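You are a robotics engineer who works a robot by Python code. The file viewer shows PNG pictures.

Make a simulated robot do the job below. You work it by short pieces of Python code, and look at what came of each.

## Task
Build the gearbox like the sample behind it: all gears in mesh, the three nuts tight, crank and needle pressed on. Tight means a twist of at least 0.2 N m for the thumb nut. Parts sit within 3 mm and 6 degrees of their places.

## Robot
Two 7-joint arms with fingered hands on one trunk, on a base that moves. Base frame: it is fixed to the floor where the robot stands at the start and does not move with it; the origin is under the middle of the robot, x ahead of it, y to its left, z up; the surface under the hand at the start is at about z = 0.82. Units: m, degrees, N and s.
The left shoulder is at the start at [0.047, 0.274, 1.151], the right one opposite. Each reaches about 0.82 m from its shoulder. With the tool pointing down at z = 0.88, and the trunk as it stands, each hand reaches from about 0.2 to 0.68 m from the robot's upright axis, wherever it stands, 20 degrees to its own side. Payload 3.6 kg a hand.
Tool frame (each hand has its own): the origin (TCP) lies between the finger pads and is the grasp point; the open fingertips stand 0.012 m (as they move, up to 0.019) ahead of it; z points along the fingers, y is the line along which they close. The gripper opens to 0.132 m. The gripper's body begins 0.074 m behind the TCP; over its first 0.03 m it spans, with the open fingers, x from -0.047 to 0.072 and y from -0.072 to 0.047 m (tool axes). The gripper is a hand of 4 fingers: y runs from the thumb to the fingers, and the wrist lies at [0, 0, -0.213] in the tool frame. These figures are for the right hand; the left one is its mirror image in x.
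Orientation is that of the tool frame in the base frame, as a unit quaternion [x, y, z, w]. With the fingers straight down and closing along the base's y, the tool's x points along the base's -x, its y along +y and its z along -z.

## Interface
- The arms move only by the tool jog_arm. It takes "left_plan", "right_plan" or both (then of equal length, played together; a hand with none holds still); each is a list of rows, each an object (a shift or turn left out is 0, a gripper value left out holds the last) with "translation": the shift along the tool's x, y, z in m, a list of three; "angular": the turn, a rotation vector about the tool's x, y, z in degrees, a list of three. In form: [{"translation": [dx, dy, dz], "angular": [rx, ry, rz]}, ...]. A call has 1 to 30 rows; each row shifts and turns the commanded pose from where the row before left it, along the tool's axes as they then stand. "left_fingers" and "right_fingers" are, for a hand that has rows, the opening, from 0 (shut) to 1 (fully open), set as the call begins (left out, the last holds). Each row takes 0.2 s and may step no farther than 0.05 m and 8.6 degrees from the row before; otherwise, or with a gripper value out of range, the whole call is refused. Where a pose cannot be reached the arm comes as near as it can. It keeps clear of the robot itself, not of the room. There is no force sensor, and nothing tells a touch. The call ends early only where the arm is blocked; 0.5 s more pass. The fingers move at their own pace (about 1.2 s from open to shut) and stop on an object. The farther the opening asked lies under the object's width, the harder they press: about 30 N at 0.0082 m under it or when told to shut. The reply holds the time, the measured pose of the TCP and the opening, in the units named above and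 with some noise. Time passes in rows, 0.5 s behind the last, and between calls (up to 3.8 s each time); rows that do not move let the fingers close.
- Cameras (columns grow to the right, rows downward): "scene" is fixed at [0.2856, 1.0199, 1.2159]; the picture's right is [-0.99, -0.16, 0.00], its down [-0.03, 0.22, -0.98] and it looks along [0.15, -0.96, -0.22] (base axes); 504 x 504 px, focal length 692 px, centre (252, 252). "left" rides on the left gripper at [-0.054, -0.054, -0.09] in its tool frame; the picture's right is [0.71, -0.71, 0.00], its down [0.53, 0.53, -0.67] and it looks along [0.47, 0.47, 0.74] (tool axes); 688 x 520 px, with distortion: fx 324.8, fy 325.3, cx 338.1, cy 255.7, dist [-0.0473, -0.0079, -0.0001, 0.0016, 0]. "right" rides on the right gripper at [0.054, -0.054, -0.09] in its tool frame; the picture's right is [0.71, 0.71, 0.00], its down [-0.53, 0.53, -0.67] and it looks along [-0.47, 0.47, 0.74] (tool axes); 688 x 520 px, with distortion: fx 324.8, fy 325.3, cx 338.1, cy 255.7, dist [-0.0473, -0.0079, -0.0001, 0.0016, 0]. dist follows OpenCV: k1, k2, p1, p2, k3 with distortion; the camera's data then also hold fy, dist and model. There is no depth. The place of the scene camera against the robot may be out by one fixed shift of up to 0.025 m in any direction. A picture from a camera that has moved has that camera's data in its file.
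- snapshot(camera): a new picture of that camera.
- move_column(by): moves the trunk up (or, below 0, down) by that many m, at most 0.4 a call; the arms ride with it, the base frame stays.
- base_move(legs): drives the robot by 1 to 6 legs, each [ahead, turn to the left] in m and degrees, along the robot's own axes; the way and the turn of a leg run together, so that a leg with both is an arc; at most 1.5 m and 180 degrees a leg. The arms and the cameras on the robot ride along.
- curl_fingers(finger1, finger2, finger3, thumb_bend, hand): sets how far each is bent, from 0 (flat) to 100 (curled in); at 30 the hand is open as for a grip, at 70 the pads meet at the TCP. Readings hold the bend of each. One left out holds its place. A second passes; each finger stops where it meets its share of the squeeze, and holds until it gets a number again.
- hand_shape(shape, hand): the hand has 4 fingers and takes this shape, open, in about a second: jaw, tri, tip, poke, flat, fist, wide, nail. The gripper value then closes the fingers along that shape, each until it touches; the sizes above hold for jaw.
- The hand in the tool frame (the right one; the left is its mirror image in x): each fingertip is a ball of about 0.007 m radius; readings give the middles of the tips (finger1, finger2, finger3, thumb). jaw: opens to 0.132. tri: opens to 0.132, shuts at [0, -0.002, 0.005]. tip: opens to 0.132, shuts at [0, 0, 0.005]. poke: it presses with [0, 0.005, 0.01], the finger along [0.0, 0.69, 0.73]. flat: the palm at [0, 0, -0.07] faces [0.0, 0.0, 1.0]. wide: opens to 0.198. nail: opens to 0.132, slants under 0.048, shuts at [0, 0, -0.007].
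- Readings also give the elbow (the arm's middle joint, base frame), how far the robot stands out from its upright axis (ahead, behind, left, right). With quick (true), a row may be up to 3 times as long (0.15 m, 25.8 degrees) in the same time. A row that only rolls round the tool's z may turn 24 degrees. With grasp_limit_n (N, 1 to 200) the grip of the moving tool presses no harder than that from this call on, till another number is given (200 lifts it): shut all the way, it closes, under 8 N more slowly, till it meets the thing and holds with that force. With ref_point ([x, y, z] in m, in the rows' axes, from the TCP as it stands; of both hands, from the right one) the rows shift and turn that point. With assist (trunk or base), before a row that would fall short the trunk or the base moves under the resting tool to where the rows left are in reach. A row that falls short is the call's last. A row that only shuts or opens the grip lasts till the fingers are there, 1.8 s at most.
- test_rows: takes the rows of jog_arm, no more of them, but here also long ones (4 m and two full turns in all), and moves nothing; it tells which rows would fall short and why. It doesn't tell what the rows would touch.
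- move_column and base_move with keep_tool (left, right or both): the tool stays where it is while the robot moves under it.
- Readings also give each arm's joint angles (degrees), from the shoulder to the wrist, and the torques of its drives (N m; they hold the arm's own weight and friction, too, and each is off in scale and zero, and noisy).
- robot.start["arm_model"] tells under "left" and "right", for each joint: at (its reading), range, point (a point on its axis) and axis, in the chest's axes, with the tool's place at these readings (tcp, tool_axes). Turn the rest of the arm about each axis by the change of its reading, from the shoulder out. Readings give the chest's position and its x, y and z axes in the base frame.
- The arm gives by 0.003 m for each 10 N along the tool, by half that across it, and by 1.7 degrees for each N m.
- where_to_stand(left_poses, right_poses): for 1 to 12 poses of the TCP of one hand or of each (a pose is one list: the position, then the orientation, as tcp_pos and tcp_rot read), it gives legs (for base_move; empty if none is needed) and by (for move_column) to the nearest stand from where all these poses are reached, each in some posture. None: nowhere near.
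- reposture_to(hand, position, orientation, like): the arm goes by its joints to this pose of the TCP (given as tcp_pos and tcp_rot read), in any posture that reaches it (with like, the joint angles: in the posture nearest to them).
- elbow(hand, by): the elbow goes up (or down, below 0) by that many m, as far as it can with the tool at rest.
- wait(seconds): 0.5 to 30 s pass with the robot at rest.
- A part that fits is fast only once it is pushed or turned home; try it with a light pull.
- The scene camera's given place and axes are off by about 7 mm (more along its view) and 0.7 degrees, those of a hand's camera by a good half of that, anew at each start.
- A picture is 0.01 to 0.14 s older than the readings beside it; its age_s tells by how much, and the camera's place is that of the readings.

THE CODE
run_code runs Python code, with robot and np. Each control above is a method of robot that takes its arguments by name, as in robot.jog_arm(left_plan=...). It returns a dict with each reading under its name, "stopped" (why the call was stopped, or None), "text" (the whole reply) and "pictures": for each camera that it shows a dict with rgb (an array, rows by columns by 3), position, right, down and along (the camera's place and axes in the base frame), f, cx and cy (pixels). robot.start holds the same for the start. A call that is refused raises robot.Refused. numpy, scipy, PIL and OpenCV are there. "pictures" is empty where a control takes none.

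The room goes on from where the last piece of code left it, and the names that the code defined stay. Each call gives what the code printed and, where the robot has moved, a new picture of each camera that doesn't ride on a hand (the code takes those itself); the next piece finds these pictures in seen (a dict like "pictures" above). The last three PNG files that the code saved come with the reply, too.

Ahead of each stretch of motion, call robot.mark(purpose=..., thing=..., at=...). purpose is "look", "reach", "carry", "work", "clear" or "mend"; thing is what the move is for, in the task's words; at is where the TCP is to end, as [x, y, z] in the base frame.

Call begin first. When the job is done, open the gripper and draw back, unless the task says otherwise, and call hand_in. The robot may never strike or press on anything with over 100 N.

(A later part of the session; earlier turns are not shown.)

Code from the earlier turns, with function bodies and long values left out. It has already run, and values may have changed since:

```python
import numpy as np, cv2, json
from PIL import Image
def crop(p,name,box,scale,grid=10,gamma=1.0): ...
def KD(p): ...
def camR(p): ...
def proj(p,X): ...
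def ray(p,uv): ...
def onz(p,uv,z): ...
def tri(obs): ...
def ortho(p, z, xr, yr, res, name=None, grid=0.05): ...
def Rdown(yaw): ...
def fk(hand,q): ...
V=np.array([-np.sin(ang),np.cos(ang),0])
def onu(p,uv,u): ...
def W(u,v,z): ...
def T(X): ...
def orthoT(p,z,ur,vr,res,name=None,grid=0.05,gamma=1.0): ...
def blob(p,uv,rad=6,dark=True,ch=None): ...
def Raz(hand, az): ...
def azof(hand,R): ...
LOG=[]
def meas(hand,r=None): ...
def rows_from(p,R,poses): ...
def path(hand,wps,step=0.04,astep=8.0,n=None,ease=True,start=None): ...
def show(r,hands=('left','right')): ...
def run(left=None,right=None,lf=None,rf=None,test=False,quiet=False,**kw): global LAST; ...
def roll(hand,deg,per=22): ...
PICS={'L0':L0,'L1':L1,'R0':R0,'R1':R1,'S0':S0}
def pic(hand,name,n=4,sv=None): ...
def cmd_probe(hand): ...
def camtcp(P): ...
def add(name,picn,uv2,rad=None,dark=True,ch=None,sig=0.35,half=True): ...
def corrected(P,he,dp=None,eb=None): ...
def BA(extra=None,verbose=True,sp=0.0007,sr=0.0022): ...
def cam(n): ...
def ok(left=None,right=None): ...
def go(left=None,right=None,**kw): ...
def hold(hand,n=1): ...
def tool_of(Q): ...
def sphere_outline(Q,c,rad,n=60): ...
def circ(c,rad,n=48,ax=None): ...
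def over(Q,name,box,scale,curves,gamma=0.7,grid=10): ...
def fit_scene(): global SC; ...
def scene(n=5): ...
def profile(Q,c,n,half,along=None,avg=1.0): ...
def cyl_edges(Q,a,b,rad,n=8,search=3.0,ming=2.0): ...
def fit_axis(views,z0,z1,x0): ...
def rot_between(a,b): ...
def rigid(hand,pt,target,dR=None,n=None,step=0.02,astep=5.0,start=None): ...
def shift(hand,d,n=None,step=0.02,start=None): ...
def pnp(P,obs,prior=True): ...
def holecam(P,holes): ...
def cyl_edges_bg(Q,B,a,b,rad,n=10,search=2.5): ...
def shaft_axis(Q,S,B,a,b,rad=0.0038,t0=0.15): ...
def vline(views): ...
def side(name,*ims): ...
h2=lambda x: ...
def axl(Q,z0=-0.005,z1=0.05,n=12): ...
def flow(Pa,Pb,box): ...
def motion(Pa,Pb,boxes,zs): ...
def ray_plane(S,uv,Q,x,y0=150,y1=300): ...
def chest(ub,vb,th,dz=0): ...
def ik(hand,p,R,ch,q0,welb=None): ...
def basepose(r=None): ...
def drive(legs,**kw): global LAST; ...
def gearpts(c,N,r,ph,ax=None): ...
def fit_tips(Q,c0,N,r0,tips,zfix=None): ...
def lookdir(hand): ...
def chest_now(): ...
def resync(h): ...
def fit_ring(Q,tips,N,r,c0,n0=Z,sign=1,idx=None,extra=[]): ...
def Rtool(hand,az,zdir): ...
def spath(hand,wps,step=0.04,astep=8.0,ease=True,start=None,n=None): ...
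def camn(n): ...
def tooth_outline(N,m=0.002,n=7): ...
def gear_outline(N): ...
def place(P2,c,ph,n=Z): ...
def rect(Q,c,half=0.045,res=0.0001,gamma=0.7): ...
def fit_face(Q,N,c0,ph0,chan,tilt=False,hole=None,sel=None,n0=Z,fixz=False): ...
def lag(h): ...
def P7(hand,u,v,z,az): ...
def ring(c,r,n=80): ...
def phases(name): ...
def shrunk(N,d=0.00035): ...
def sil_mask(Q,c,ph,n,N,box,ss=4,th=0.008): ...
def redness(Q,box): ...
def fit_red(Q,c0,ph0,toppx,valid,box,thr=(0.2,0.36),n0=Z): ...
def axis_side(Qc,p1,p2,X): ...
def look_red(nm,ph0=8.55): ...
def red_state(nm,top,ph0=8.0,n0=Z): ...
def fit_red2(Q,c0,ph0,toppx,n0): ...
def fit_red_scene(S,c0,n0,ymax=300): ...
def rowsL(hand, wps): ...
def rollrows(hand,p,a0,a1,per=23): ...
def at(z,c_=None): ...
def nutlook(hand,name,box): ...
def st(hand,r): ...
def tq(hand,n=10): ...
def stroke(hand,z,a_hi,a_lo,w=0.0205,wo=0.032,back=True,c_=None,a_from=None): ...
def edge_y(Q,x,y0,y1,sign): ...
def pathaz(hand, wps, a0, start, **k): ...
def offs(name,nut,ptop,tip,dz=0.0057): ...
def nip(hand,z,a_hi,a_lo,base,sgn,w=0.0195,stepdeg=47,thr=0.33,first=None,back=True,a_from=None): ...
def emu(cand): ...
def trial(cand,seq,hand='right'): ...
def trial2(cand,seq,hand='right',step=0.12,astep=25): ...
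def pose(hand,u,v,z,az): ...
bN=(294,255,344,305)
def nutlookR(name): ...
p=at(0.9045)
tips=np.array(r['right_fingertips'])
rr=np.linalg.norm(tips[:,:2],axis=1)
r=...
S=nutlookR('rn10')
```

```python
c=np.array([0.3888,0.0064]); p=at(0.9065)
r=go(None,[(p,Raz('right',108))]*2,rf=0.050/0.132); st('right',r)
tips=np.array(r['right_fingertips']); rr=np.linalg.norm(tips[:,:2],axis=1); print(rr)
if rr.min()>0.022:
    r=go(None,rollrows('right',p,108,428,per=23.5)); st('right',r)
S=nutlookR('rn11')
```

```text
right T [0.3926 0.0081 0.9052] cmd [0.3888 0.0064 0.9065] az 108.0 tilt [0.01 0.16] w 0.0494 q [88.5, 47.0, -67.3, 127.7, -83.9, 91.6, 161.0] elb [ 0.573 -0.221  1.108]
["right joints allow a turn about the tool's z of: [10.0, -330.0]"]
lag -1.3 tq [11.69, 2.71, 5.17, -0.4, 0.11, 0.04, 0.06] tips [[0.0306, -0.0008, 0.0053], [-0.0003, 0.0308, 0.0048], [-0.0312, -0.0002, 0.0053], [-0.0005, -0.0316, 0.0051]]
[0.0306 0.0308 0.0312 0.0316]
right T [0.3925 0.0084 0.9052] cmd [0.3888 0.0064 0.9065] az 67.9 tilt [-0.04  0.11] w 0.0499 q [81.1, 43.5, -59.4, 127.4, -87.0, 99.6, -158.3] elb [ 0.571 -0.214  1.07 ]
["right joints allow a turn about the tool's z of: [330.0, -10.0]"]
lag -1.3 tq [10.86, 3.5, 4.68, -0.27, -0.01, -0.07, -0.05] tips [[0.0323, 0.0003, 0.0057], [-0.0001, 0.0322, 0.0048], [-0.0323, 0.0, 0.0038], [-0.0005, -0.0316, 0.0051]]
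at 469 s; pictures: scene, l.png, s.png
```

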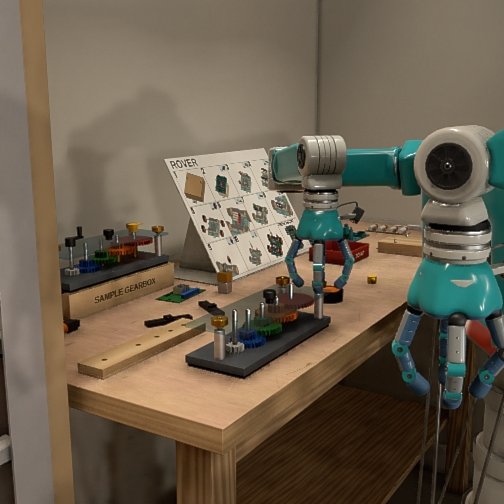

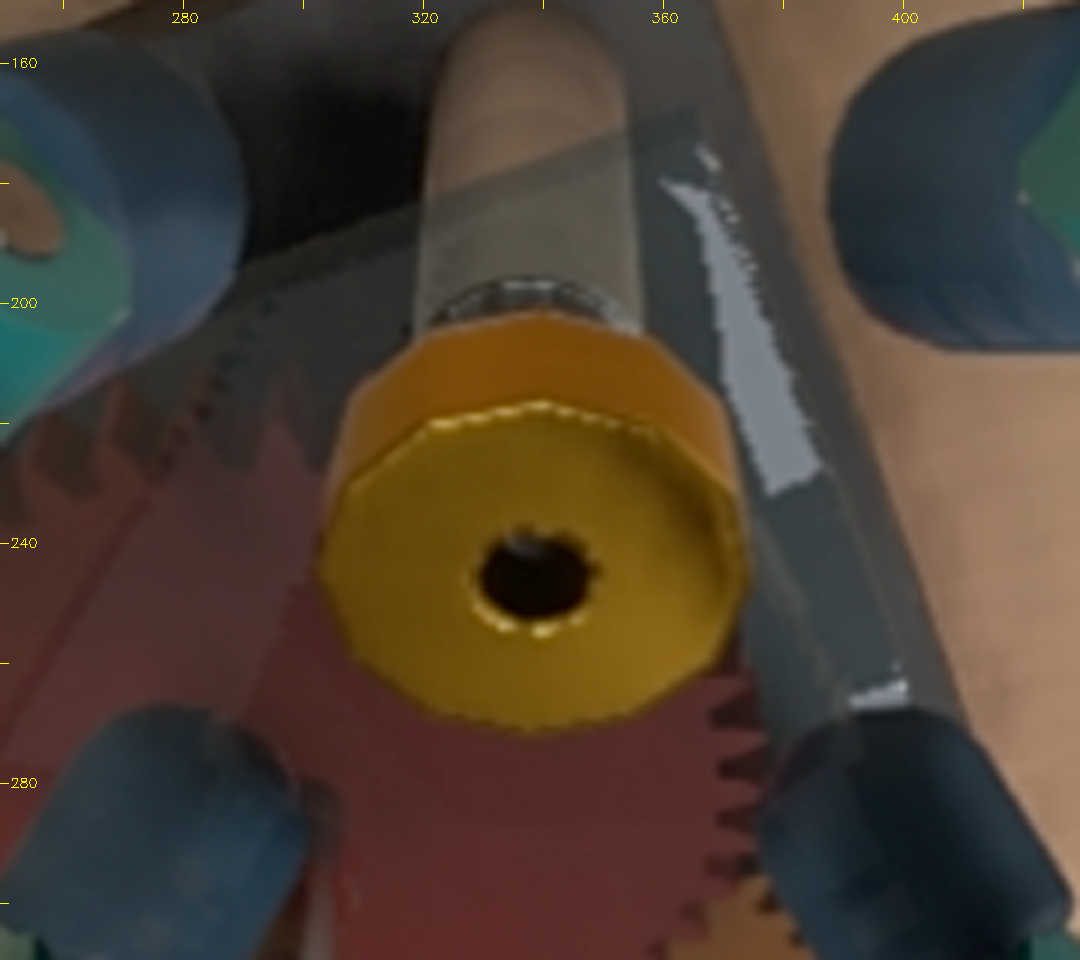

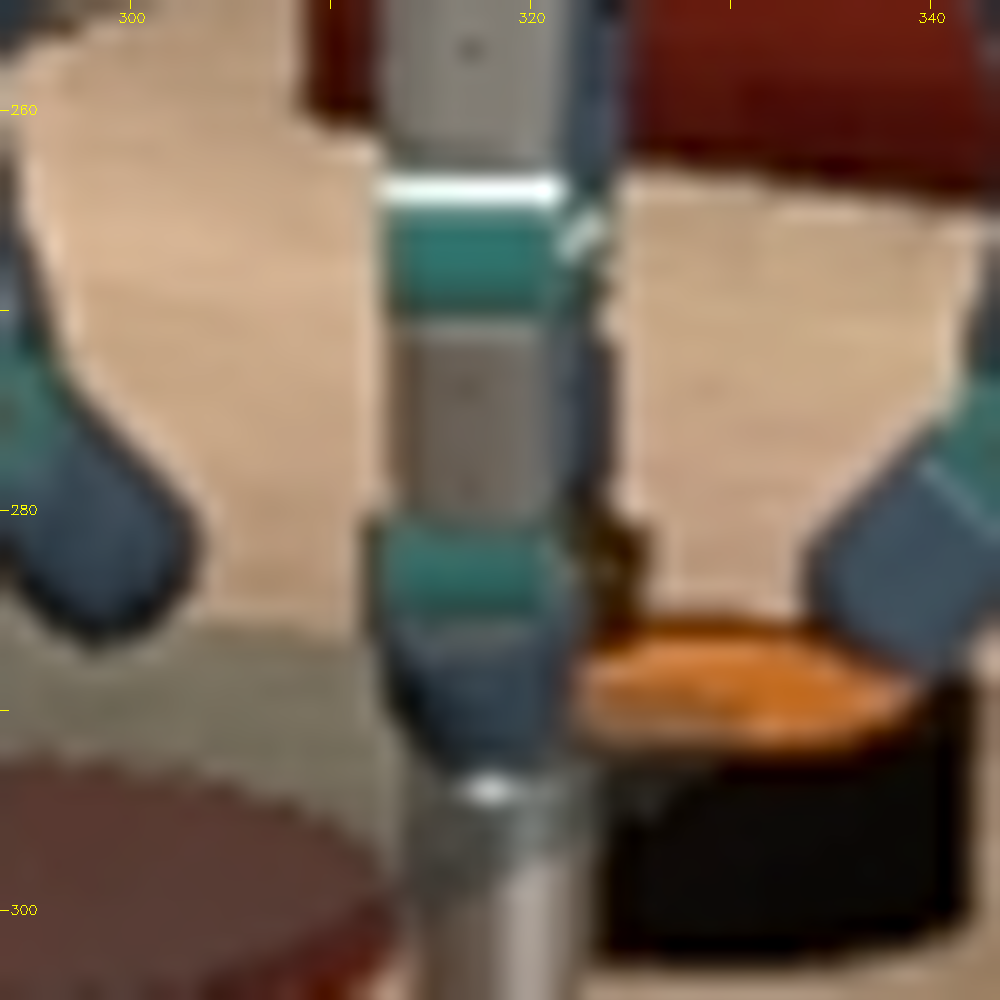

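```python
def backR(z,a0,a1,wo=0.046):
    p=at(z); r=go(None,[(p,Raz('right',a0))]*2,rf=wo/0.132,quiet=True)
    rr=np.linalg.norm(np.array(r['right_fingertips'])[:,:2],axis=1); print('open',rr.round(4))
    if rr.min()<0.0225: return False
    r=go(None,rollrows('right',p,a0,a1,per=23.5),quiet=True); return not r['stopped']
def fwdR(z,a0,a1,w=0.0205):
    p=at(z); r=go(None,[(p,Raz('right',a0))]*3+rollrows('right',p,a0,a1,per=23.5),rf=w/0.132); st('right',r); return r
r=fwdR(0.9040,428,108); P=pic('right','rn12',3); crop(P,'a.png',(290,180,390,280),6,grid=20,gamma=0.7)
if r['right_joint torques'][6]<0.17 and backR(0.9048,108,428):
    r=fwdR(0.9038,428,108); P=pic('right','rn13',3); crop(P,'b.png',(290,180,390,280),6,grid=20,gamma=0.7)
```

```text
right T [0.3912 0.0091 0.9015] cmd [0.3888 0.0064 0.904 ] az 107.8 tilt [ 0.08 -0.08] w 0.0236 q [88.6, 46.9, -67.8, 127.8, -84.3, 91.3, 161.4] elb [ 0.572 -0.221  1.11 ]
["right joints allow a turn about the tool's z of: [10.0, -330.0]"]
lag -2.5 tq [11.65, 4.24, 5.92, -0.68, -0.33, 0.03, 0.02] tips [[0.0163, -0.0006, 0.0052], [-0.0005, 0.0165, 0.0034], [-0.0172, -0.0004, 0.004], [0.001, -0.0167, 0.0041]]
open [0.0292 0.0294 0.0297 0.0306]
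right T [0.3921 0.0072 0.9006] cmd [0.3888 0.0064 0.9038] az 107.6 tilt [ 0.32 -0.01] w 0.0228 q [88.1, 46.8, -66.9, 127.9, -84.4, 92.2, 161.5] elb [ 0.572 -0.216  1.102]
["right joints allow a turn about the tool's z of: [10.0, -330.0]"]
lag -3.2 tq [12.58, 2.19, 6.56, -0.79, 0.09, -0.48, 0.05] tips [[0.0167, 0.0001, 0.0048], [0.0005, 0.0164, 0.003], [-0.0166, 0.0, 0.0039], [0.0005, -0.0157, 0.004]]
at 481 s; pictures: scene, a.png, b.png
```

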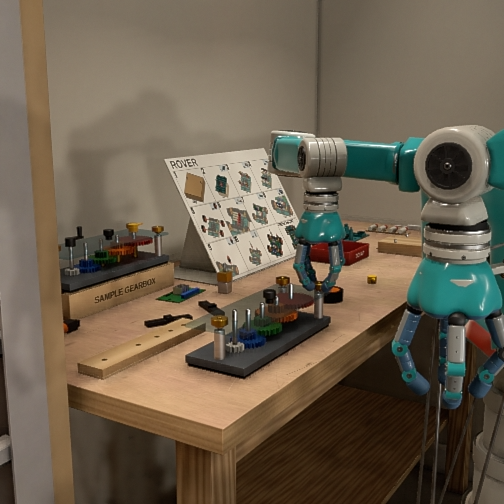

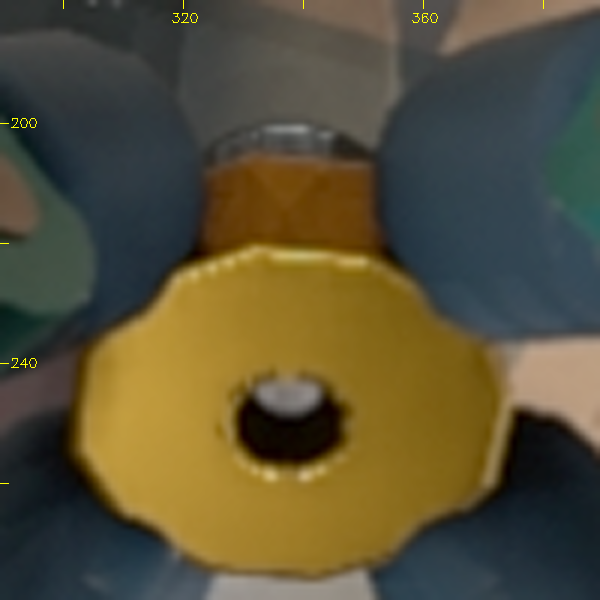

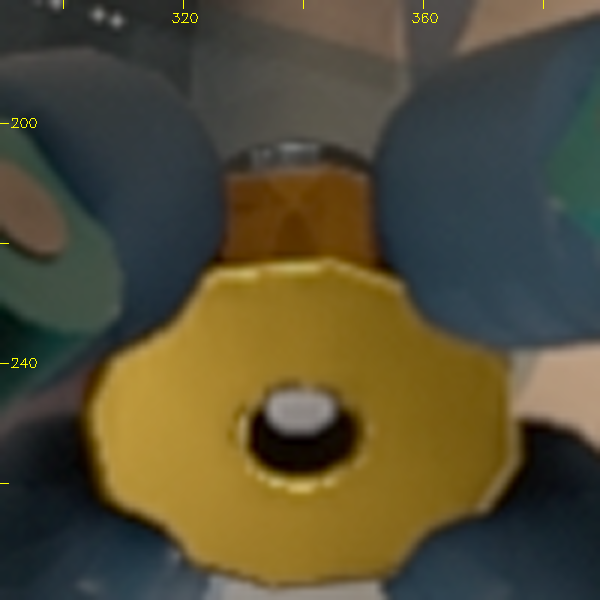

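```python
if backR(0.9048,108,428):
    r=fwdR(0.9040,428,108); P=pic('right','rn14',3); crop(P,'b.png',(290,180,390,280),6,grid=20,gamma=0.7)
```

```text
open [0.0227 0.0235 0.0246 0.025 ]
right T [0.3912 0.0073 0.9017] cmd [0.3888 0.0064 0.904 ] az 107.5 tilt [0.08 0.08] w 0.025 q [87.0, 46.3, -66.1, 127.8, -84.8, 93.0, 161.8] elb [ 0.571 -0.22   1.1  ]
["right joints allow a turn about the tool's z of: [10.0, -330.0]"]
lag -2.3 tq [13.43, 3.36, 7.54, -0.38, 0.24, 0.22, -0.01] tips [[0.0153, 0.0003, 0.0033], [-0.0003, 0.0166, 0.004], [-0.0157, 0.0002, 0.0044], [0.0, -0.0164, 0.0039]]
at 491 s; pictures: scene, b.png
```

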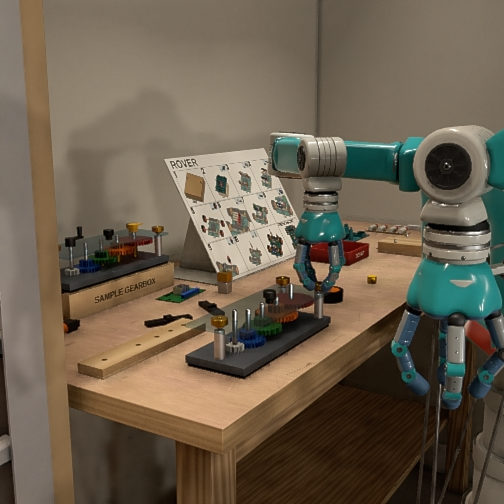

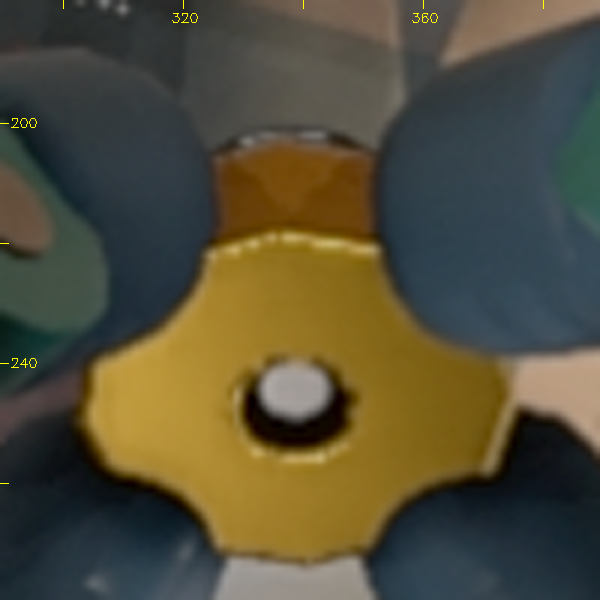

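```python
if backR(0.9042,108,428,wo=0.050):
    p=at(0.9034); a=428; k=0; stp=47
    while a>109:
        b=max(108,a-stp)
        r=go(None,([(p,Raz('right',a))]*3 if k==0 else [])+rollrows('right',p,a,b,per=23.6),quiet=True,**({'rf':0.0165/0.132} if k==0 else {}))
        t=r['right_joint torques'][6]-0.02; print(b,'twist',round(t,2),'lag',round(lag('right'),1),'az',round(azof('right',meas('right')[1]),1),r['stopped'])
        a=b;k+=1
        if t>0.42 or r['stopped']: break
        if t>0.11: stp=12
    st('right',r); S=nutlookR('rn15')
```

```text
open [0.0307 0.0307 0.0308 0.032 ]
381 twist 0.01 lag -2.9 az 20.8 None
334 twist -0.02 lag -2.6 az 333.7 None
287 twist 0.11 lag -2.8 az 287.3 None
240 twist 0.33 lag -0.9 az 240.4 None
228 twist 0.43 lag -0.9 az 228.3 None
lag -0.9 tq [12.75, 4.81, 6.62, -1.63, -0.41, 0.08, 0.45] tips [[0.0162, 0.0004, 0.0037], [-0.0009, 0.0163, 0.004], [-0.0149, -0.0006, 0.0039], [0.0, -0.0146, 0.0039]]
at 502 s; pictures: scene, l.png, s.png
```

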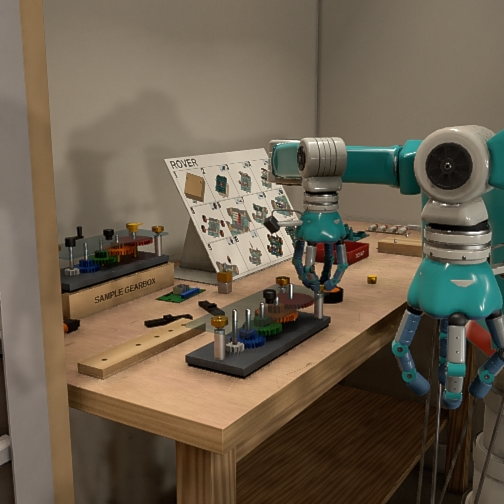

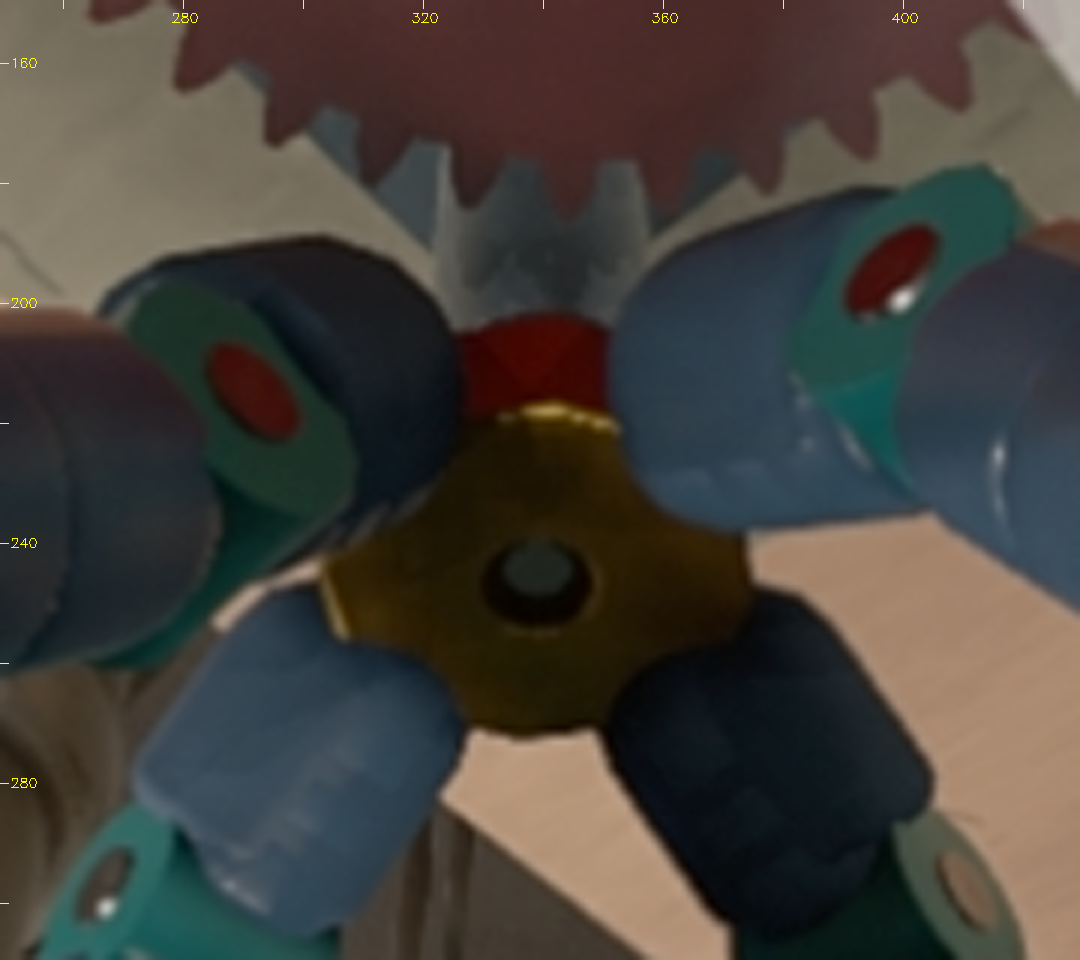

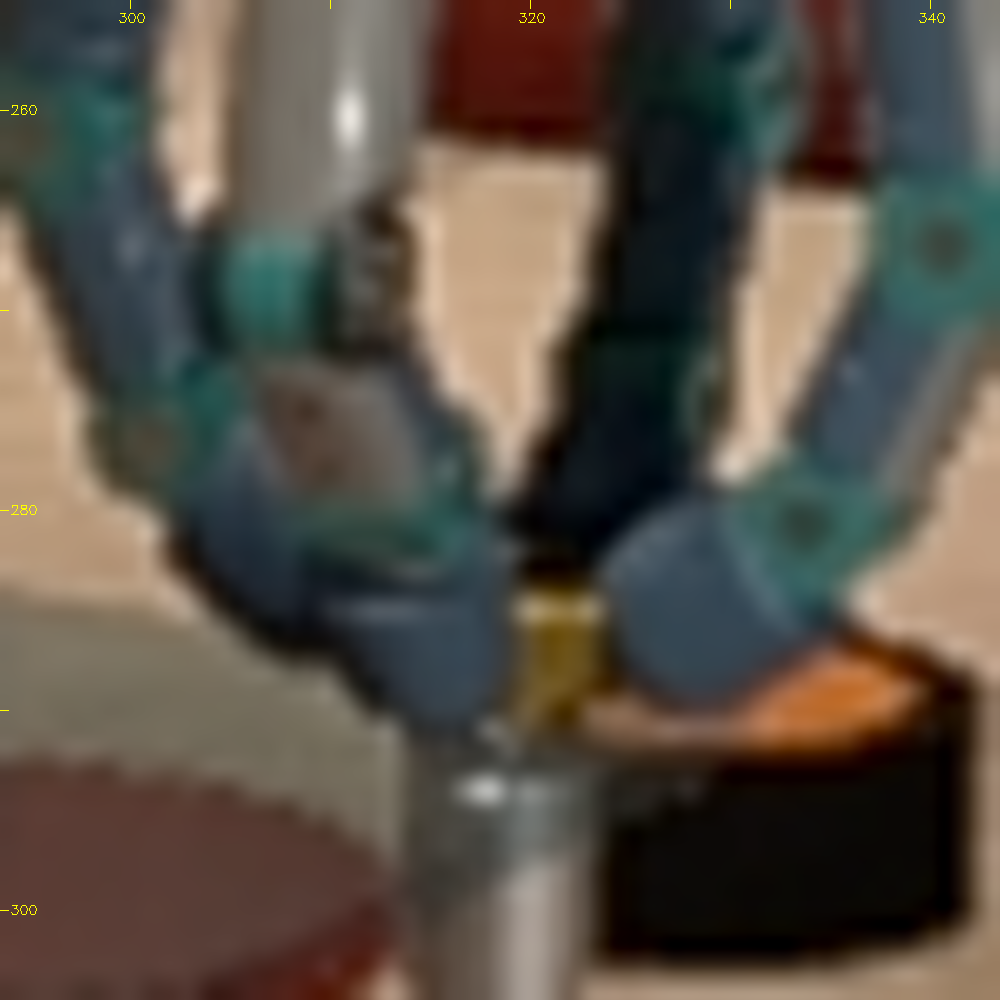

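```python
X=W(0.68,-0.585,0.835); cands=[]
for k,P in PICS.items():
    try: Q=camn(k)
    except Exception as e: continue
    d=X-np.array(Q['position']); dep=d@np.array(Q['along'])
    if dep<=0.02: continue
    if dep/np.linalg.norm(d)<0.6: continue
    uv=proj(Q,np.array([X]))[0]
    if 10<uv[0]<678 and 10<uv[1]<510: cands.append((np.linalg.norm(d),k,uv))
cands.sort(key=lambda x:x[0]); tiles=[]
for d,k,uv in cands[:12]:
    a=PICS[k]['rgb']; s=int(30*0.3/d)+8; x,y=int(uv[0]),int(uv[1])
    b=cv2.copyMakeBorder(a,100,100,100,100,cv2.BORDER_CONSTANT)[y+100-s:y+100+s,x+100-s:x+100+s]
    b=cv2.resize((255*(b/255.)**0.7).astype(np.uint8),(330,330),interpolation=cv2.INTER_CUBIC); cv2.putText(b,'%s %.2f'%(k,d),(5,20),0,0.6,(255,255,0),2); tiles.append(b)
while len(tiles)%4: tiles.append(np.zeros((330,330,3),np.uint8))
Image.fromarray(np.vstack([np.hstack(tiles[i:i+4]) for i in range(0,len(tiles),4)])).save('a.png'); print([(k,round(d,2),uv.round()) for d,k,uv in cands[:12]])
```

```text
[('R20', np.float64(0.29), array([407., 405.])), ('R19', np.float64(0.29), array([407., 405.])), ('R18', np.float64(0.31), array([401., 367.])), ('rn0', np.float64(0.35), array([281., 259.])), ('rpark', np.float64(0.37), array([519., 236.])), ('R4', np.float64(0.43), array([419., 253.])), ('R3', np.float64(0.51), array([517., 287.])), ('lm14_0', np.float64(0.7), array([ 28., 434.])), ('lm7', np.float64(0.71), array([ 94., 452.])), ('lm9', np.float64(0.71), array([126., 461.])), ('lm10', np.float64(0.71), array([127., 459.])), ('lm8', np.float64(0.71), array([126., 461.]))]
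at 502 s; pictures: a.png
```

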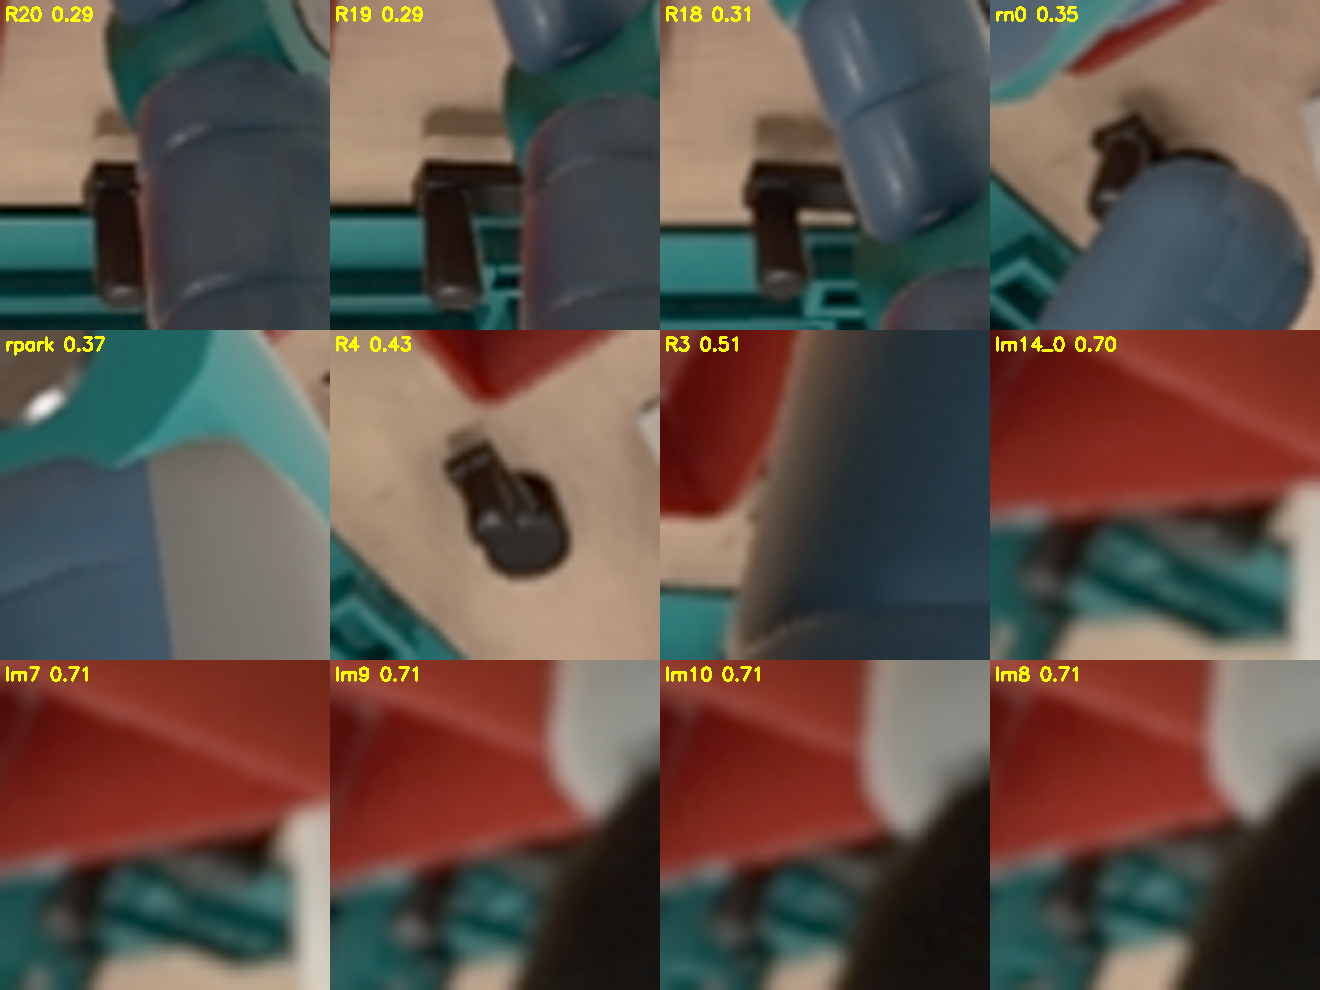

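```python
crop(PICS['R4'],'a.png',(370,200,490,310),9,gamma=0.7)
crop(PICS['rn0'],'b.png',(200,150,400,330),6,gamma=0.7)
crop(PICS['R18'],'c.png',(300,280,480,440),6,gamma=0.7)
for k in ('R4','rn0','R18','rpark'): print(k,T(np.array(camn(k)['position'])))
```

```text
R4 [ 0.4059 -0.4818  1.1516]
rn0 [ 0.5226 -0.4092  1.0897]
R18 [ 0.6245 -0.3225  0.9846]
rpark [ 0.4185 -0.5281  1.0897]
at 502 s; pictures: a.png, b.png, c.png
```

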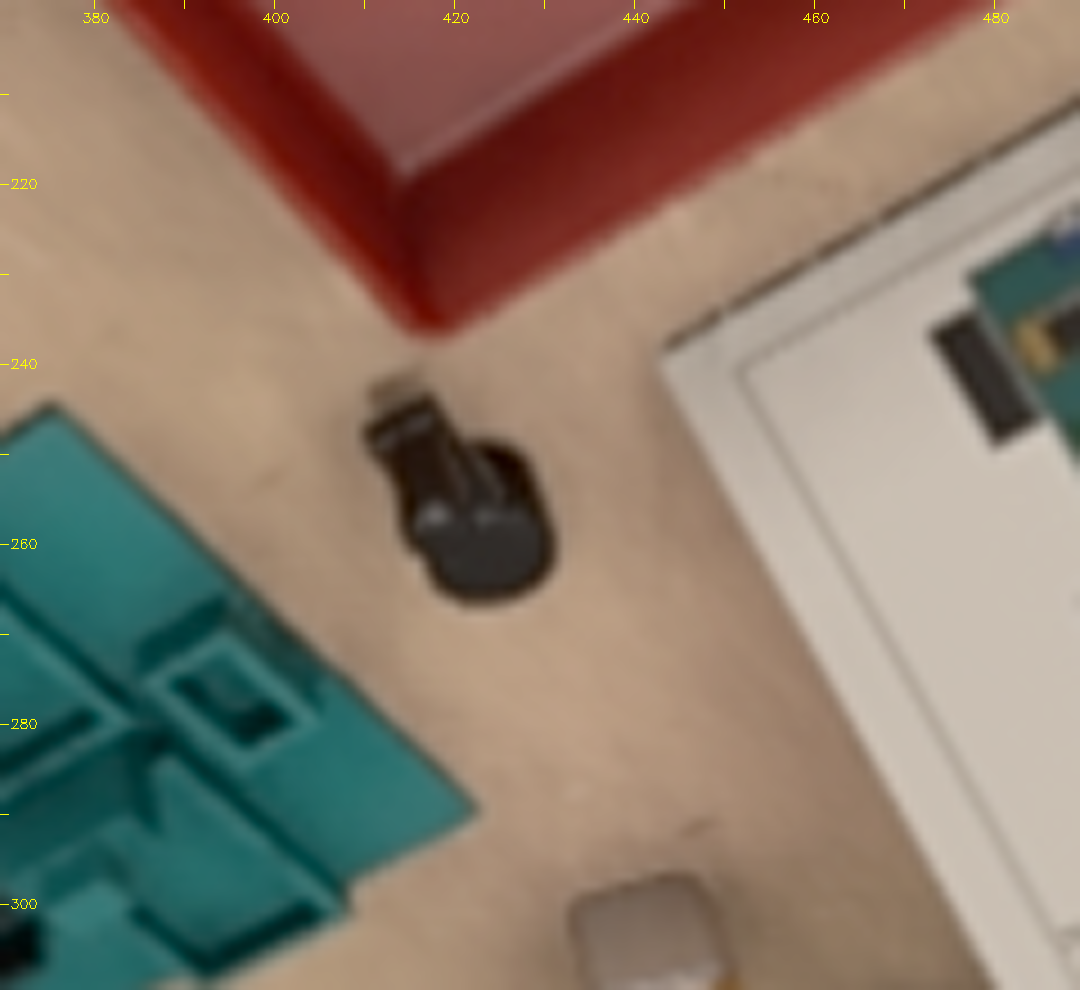

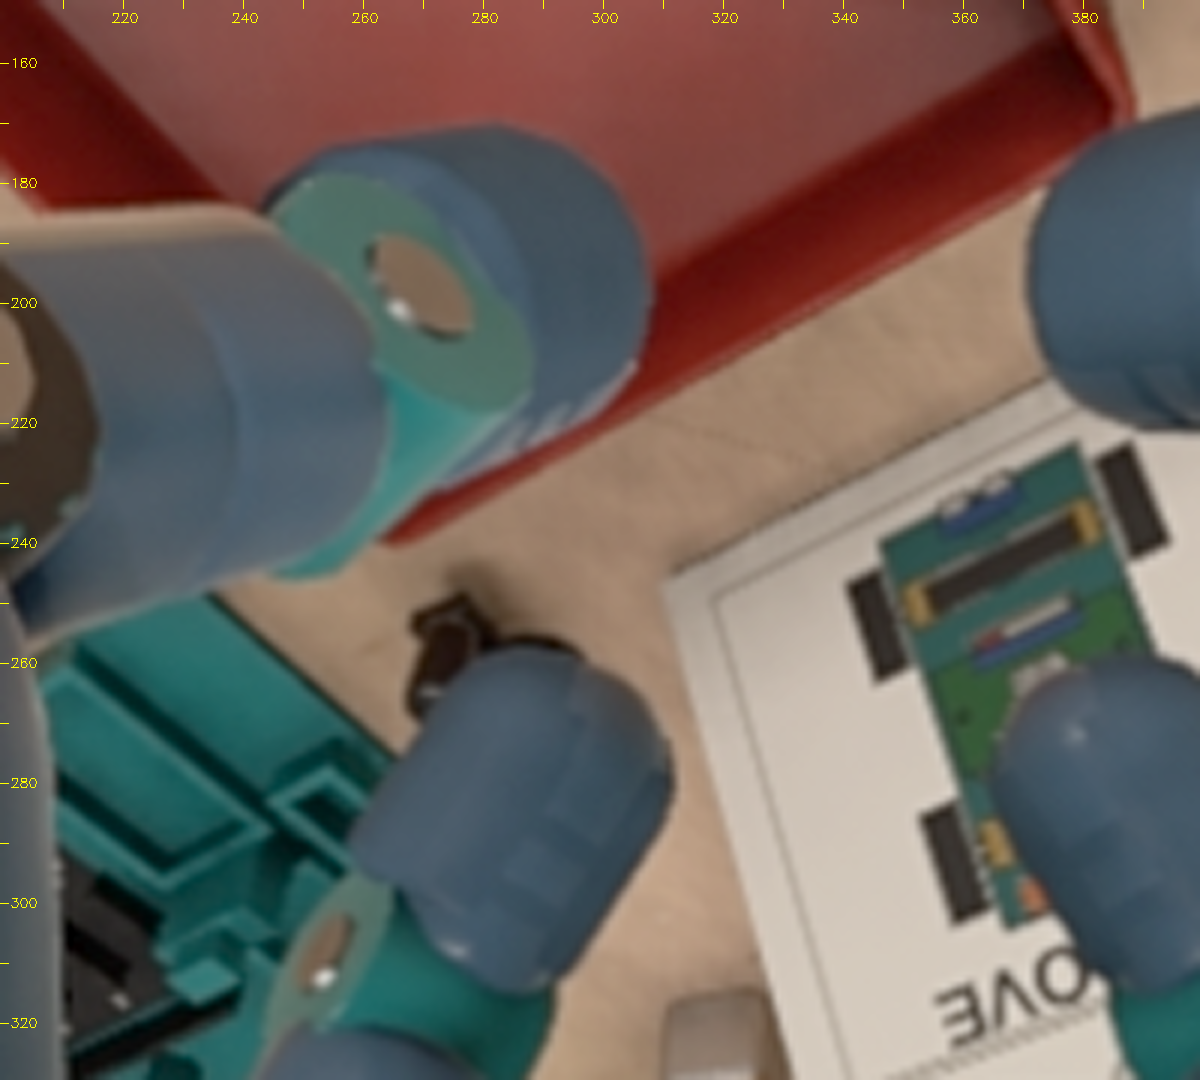

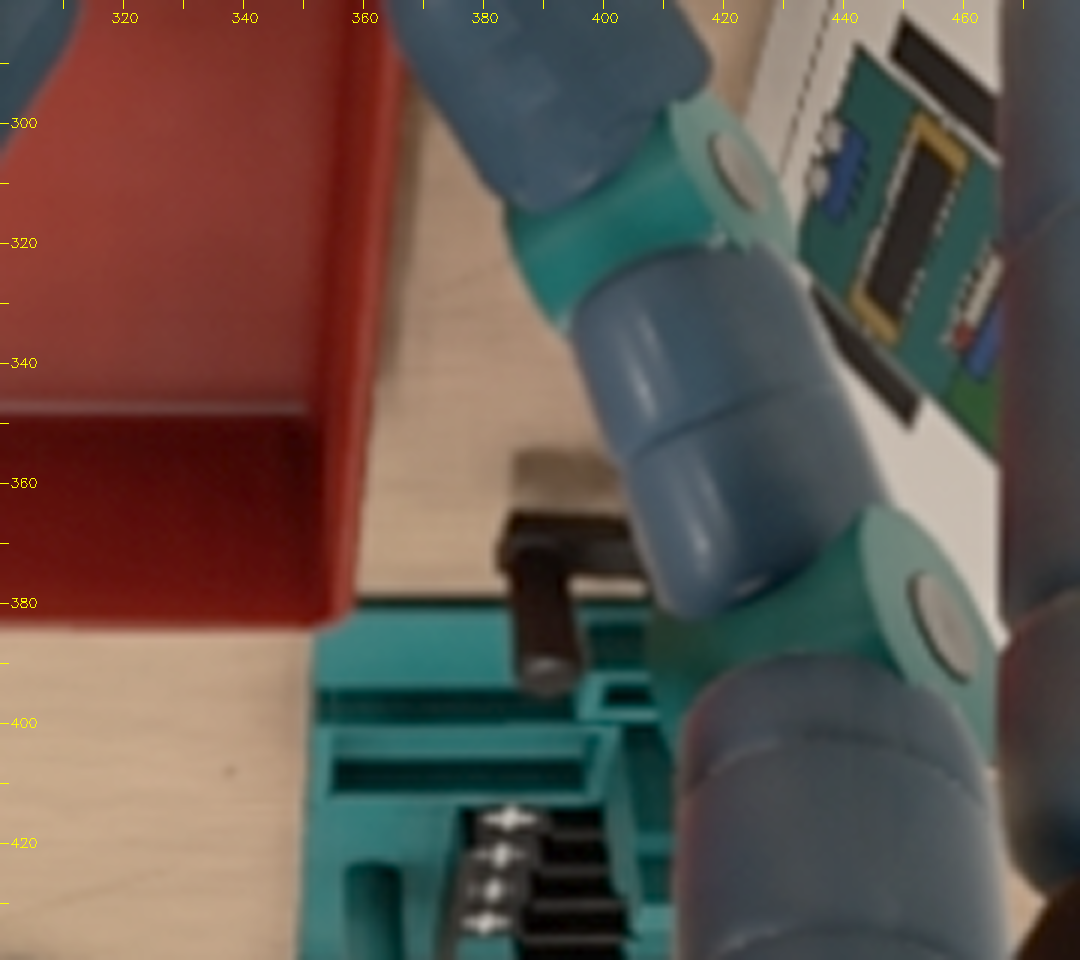

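```python
A,B,C=camn('R4'),camn('rn0'),camn('R18')
def tr(nm,obs):
    X,res=tri(obs); print(nm,T(X),res)
tr('bin corner',[(A,(417.5,237.3)),(B,(264,240.5)),(C,(357,383.5))])
tr('poster corner',[(A,(442.8,239.3)),(B,(309.7,246))])
tr('handle top',[(A,(418,257.5)),(B,(271.5,266)),(C,(391,392))])
tr('arm end',[(A,(414,246.5)),(B,(272.5,252.5)),(C,(383.5,370))])
for z in (0.836,0.838,0.84): print('hub top',z,T(onz(A,(424,260.5),z)), np.linalg.norm(onz(A,(417,260.5),z)-onz(A,(431,260.5),z)))
print('poster corner',T(onz(A,(442.8,239.3),0.8225)),T(onz(B,(309.7,246),0.8225)))
print('chassis',T(onz(A,(375.5,244.3),0.826)),T(onz(A,(422.8,289.3),0.826)))
print('motor',T(onz(A,(440,298),0.823)))
# poster side edge: intersect rays with planes v=const
for Q,pxs in ((A,[(460,273),(479,308)]),(B,[(320,287),(331,328)])):
    for px in pxs:
        d=ray(Q,px)[0]; o=np.array(Q['position']); 
        for v in (-0.552,):
            s=(v-T(o)[1])/(d@V); print(px,T(o+s*d))
```

```text
bin corner [ 0.6384 -0.5661  0.8594] [array([0.2, 1. ]), array([-0. , -0.5]), array([-0.7, -0.7])]
poster corner [ 0.6856 -0.552   0.8292] [array([0. , 0.4]), array([ 0. , -0.5])]
handle top [ 0.667  -0.5828  0.858 ] [array([0.5, 1.2]), array([-0.3, -0.4]), array([-0.9, -1.2])]
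arm end [ 0.6639 -0.5829  0.8391] [array([0.3, 0.8]), array([-0.5, -1.4]), array([0.5, 0.1])]
hub top 0.836 [ 0.6941 -0.5867  0.836 ] 0.018480249106238453
hub top 0.838 [ 0.6923 -0.586   0.838 ] 0.018363135390584505
hub top 0.84 [ 0.6904 -0.5853  0.84  ] 0.018246021674930613
poster corner [ 0.6908 -0.5531  0.8225] [ 0.6904 -0.5561  0.8225]
chassis [ 0.637 -0.622  0.826] [ 0.7513 -0.6217  0.826 ]
motor [ 0.7889 -0.6136  0.823 ]
(460, 273) [ 0.7045 -0.552   0.8752]
(479, 308) [ 0.7271 -0.552   0.9149]
(320, 287) [ 0.7068 -0.552   0.8715]
(331, 328) [ 0.7267 -0.552   0.9079]
at 502 s; pictures: none, as the robot has not moved
```

```python
def handpts(pos,az,rt):
    p=T(pos); out=[]
    rm=43.5+0.72*(rt-17)
    prof=[(rt,-5),(rt+10,5),((rt+10+rm)/2,18),(rm,31),((rm+36)/2,52),(36,74),(36,100)]
    for k in range(4):
        a=np.radians(az+45+90*k)
        for r_,h in prof:
            for s in (-2.5,2.5): out.append((p+np.array([r_*np.cos(a)-s*np.sin(a),r_*np.sin(a)+s*np.cos(a),h])*1e-3,0.0075))
    for h in (74,100,150):
        for a in np.radians(np.arange(0,360,20)): out.append((p+np.array([36*np.cos(a),36*np.sin(a),h+4])*1e-3,0.005))
    a=np.radians(az+180); out.append((p+np.array([82*np.cos(a),82*np.sin(a),100])*1e-3,0.025))
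    return out
def posterdist(X,v0=-0.554,u0=0.6885):
    e=np.array([0.40,0,0.917]); e/=np.linalg.norm(e); o=np.array([u0,v0,0.8225])
    s=np.clip((X-o)@e,0,0.3); v=np.clip(X[1],v0,-0.13); q=o+s*e; q[1]=v
    return np.linalg.norm(X-q)
def clear(pl,rt,**k): return [round(1e3*min(posterdist(X,**k)-r_ for X,r_ in handpts(p,azof('right',R),rt))) for p,R in pl]
pl0=[(at(0.9034),Raz('right',229))]*2+[(at(0.909),Raz('right',229))]
hv=W(0.686,-0.598,0.900)
pl1=pathaz('right',[(at(0.94),224),(W(0.46,-0.06,0.968),200),(W(0.56,-0.27,0.968),155),(W(0.615,-0.50,0.955),105),(W(0.66,-0.595,0.93),80),(hv,70)],229,pl0[-1],step=0.047,astep=8.3)
print(len(pl1),clear(pl1,30)); run(None,(pl0+pl1)[:30],test=True)
```

```text
21 [306, 299, 268, 237, 206, 179, 161, 145, 132, 121, 115, 111, 104, 98, 92, 83, 70, 55, 37, 19, 12]
every row is in reach
right fingertips at the last pose, as now bent (base frame): [[0.387, -0.817, 0.894], [0.402, -0.8, 0.894], [0.418, -0.816, 0.894], [0.403, -0.831, 0.894]]
at 502 s; pictures: scene
```

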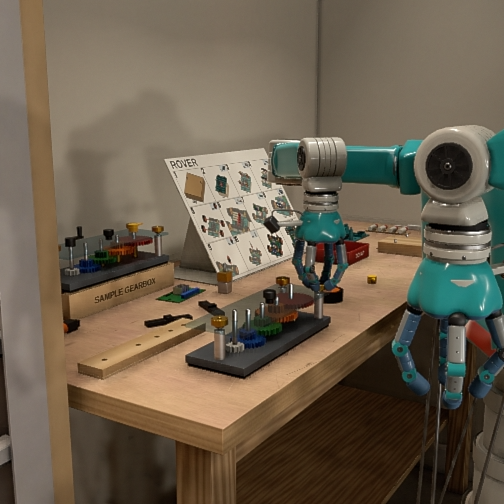

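```python
hv=W(0.686,-0.600,0.903)
pl1=pathaz('right',[(at(0.94),224),(W(0.46,-0.06,0.968),200),(W(0.56,-0.27,0.968),155),(W(0.615,-0.50,0.955),105),(W(0.66,-0.597,0.93),80),(hv,70)],229,pl0[-1],step=0.047,astep=8.3)
robot.mark(purpose='clear',thing='thumb nut',at=list(map(float,at(0.909))))
r=go(None,pl0,rf=0.050/0.132); st('right',r)
robot.mark(purpose='reach',thing='crank',at=list(map(float,W(0.692,-0.586,0.835))))
r=go(None,pl1,rf=0.039/0.132); st('right',r)
P=pic('right','rc1',4); crop(P,'r.png',(0,0,688,520),2,grid=20,gamma=0.7)
S=scene(16); crop(S,'s.png',(180,265,345,385),7,gamma=0.9); S_nuts=S
```

```text
right T [0.3919 0.0084 0.9091] cmd [0.3888 0.0064 0.909 ] az 228.8 tilt [0. 0.] w 0.0486 q [85.2, 45.4, -62.4, 127.4, -84.5, 96.3, 40.7] elb [ 0.571 -0.214  1.089]
["right joints allow a turn about the tool's z of: [130.0, -210.0]"]
lag 0.1 tq [11.59, 2.97, 5.4, -0.47, 0.08, -0.01, 0.05] tips [[0.0299, -0.0002, 0.0054], [-0.0002, 0.0301, 0.005], [-0.0308, 0.0002, 0.0048], [-0.0001, -0.0303, 0.0052]]
right T [ 0.6853 -0.6001  0.9017] cmd [ 0.686 -0.6    0.903] az 69.9 tilt [-0.03  0.36] w 0.0393 q [52.0, 119.0, -84.8, 68.6, -52.5, 71.9, 56.5] elb [ 0.413 -0.538  1.188]
["right joints allow a turn about the tool's z of: [110.0, -230.0]"]
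lag -1.3 tq [2.27, 9.81, 4.42, -3.25, -0.04, 0.1, -0.02] tips [[0.0258, 0.0002, 0.0045], [-0.0001, 0.0258, 0.0052], [-0.0249, -0.0003, 0.0049], [0.0, -0.0262, 0.0051]]
at 508 s; pictures: scene, r.png, s.png
```

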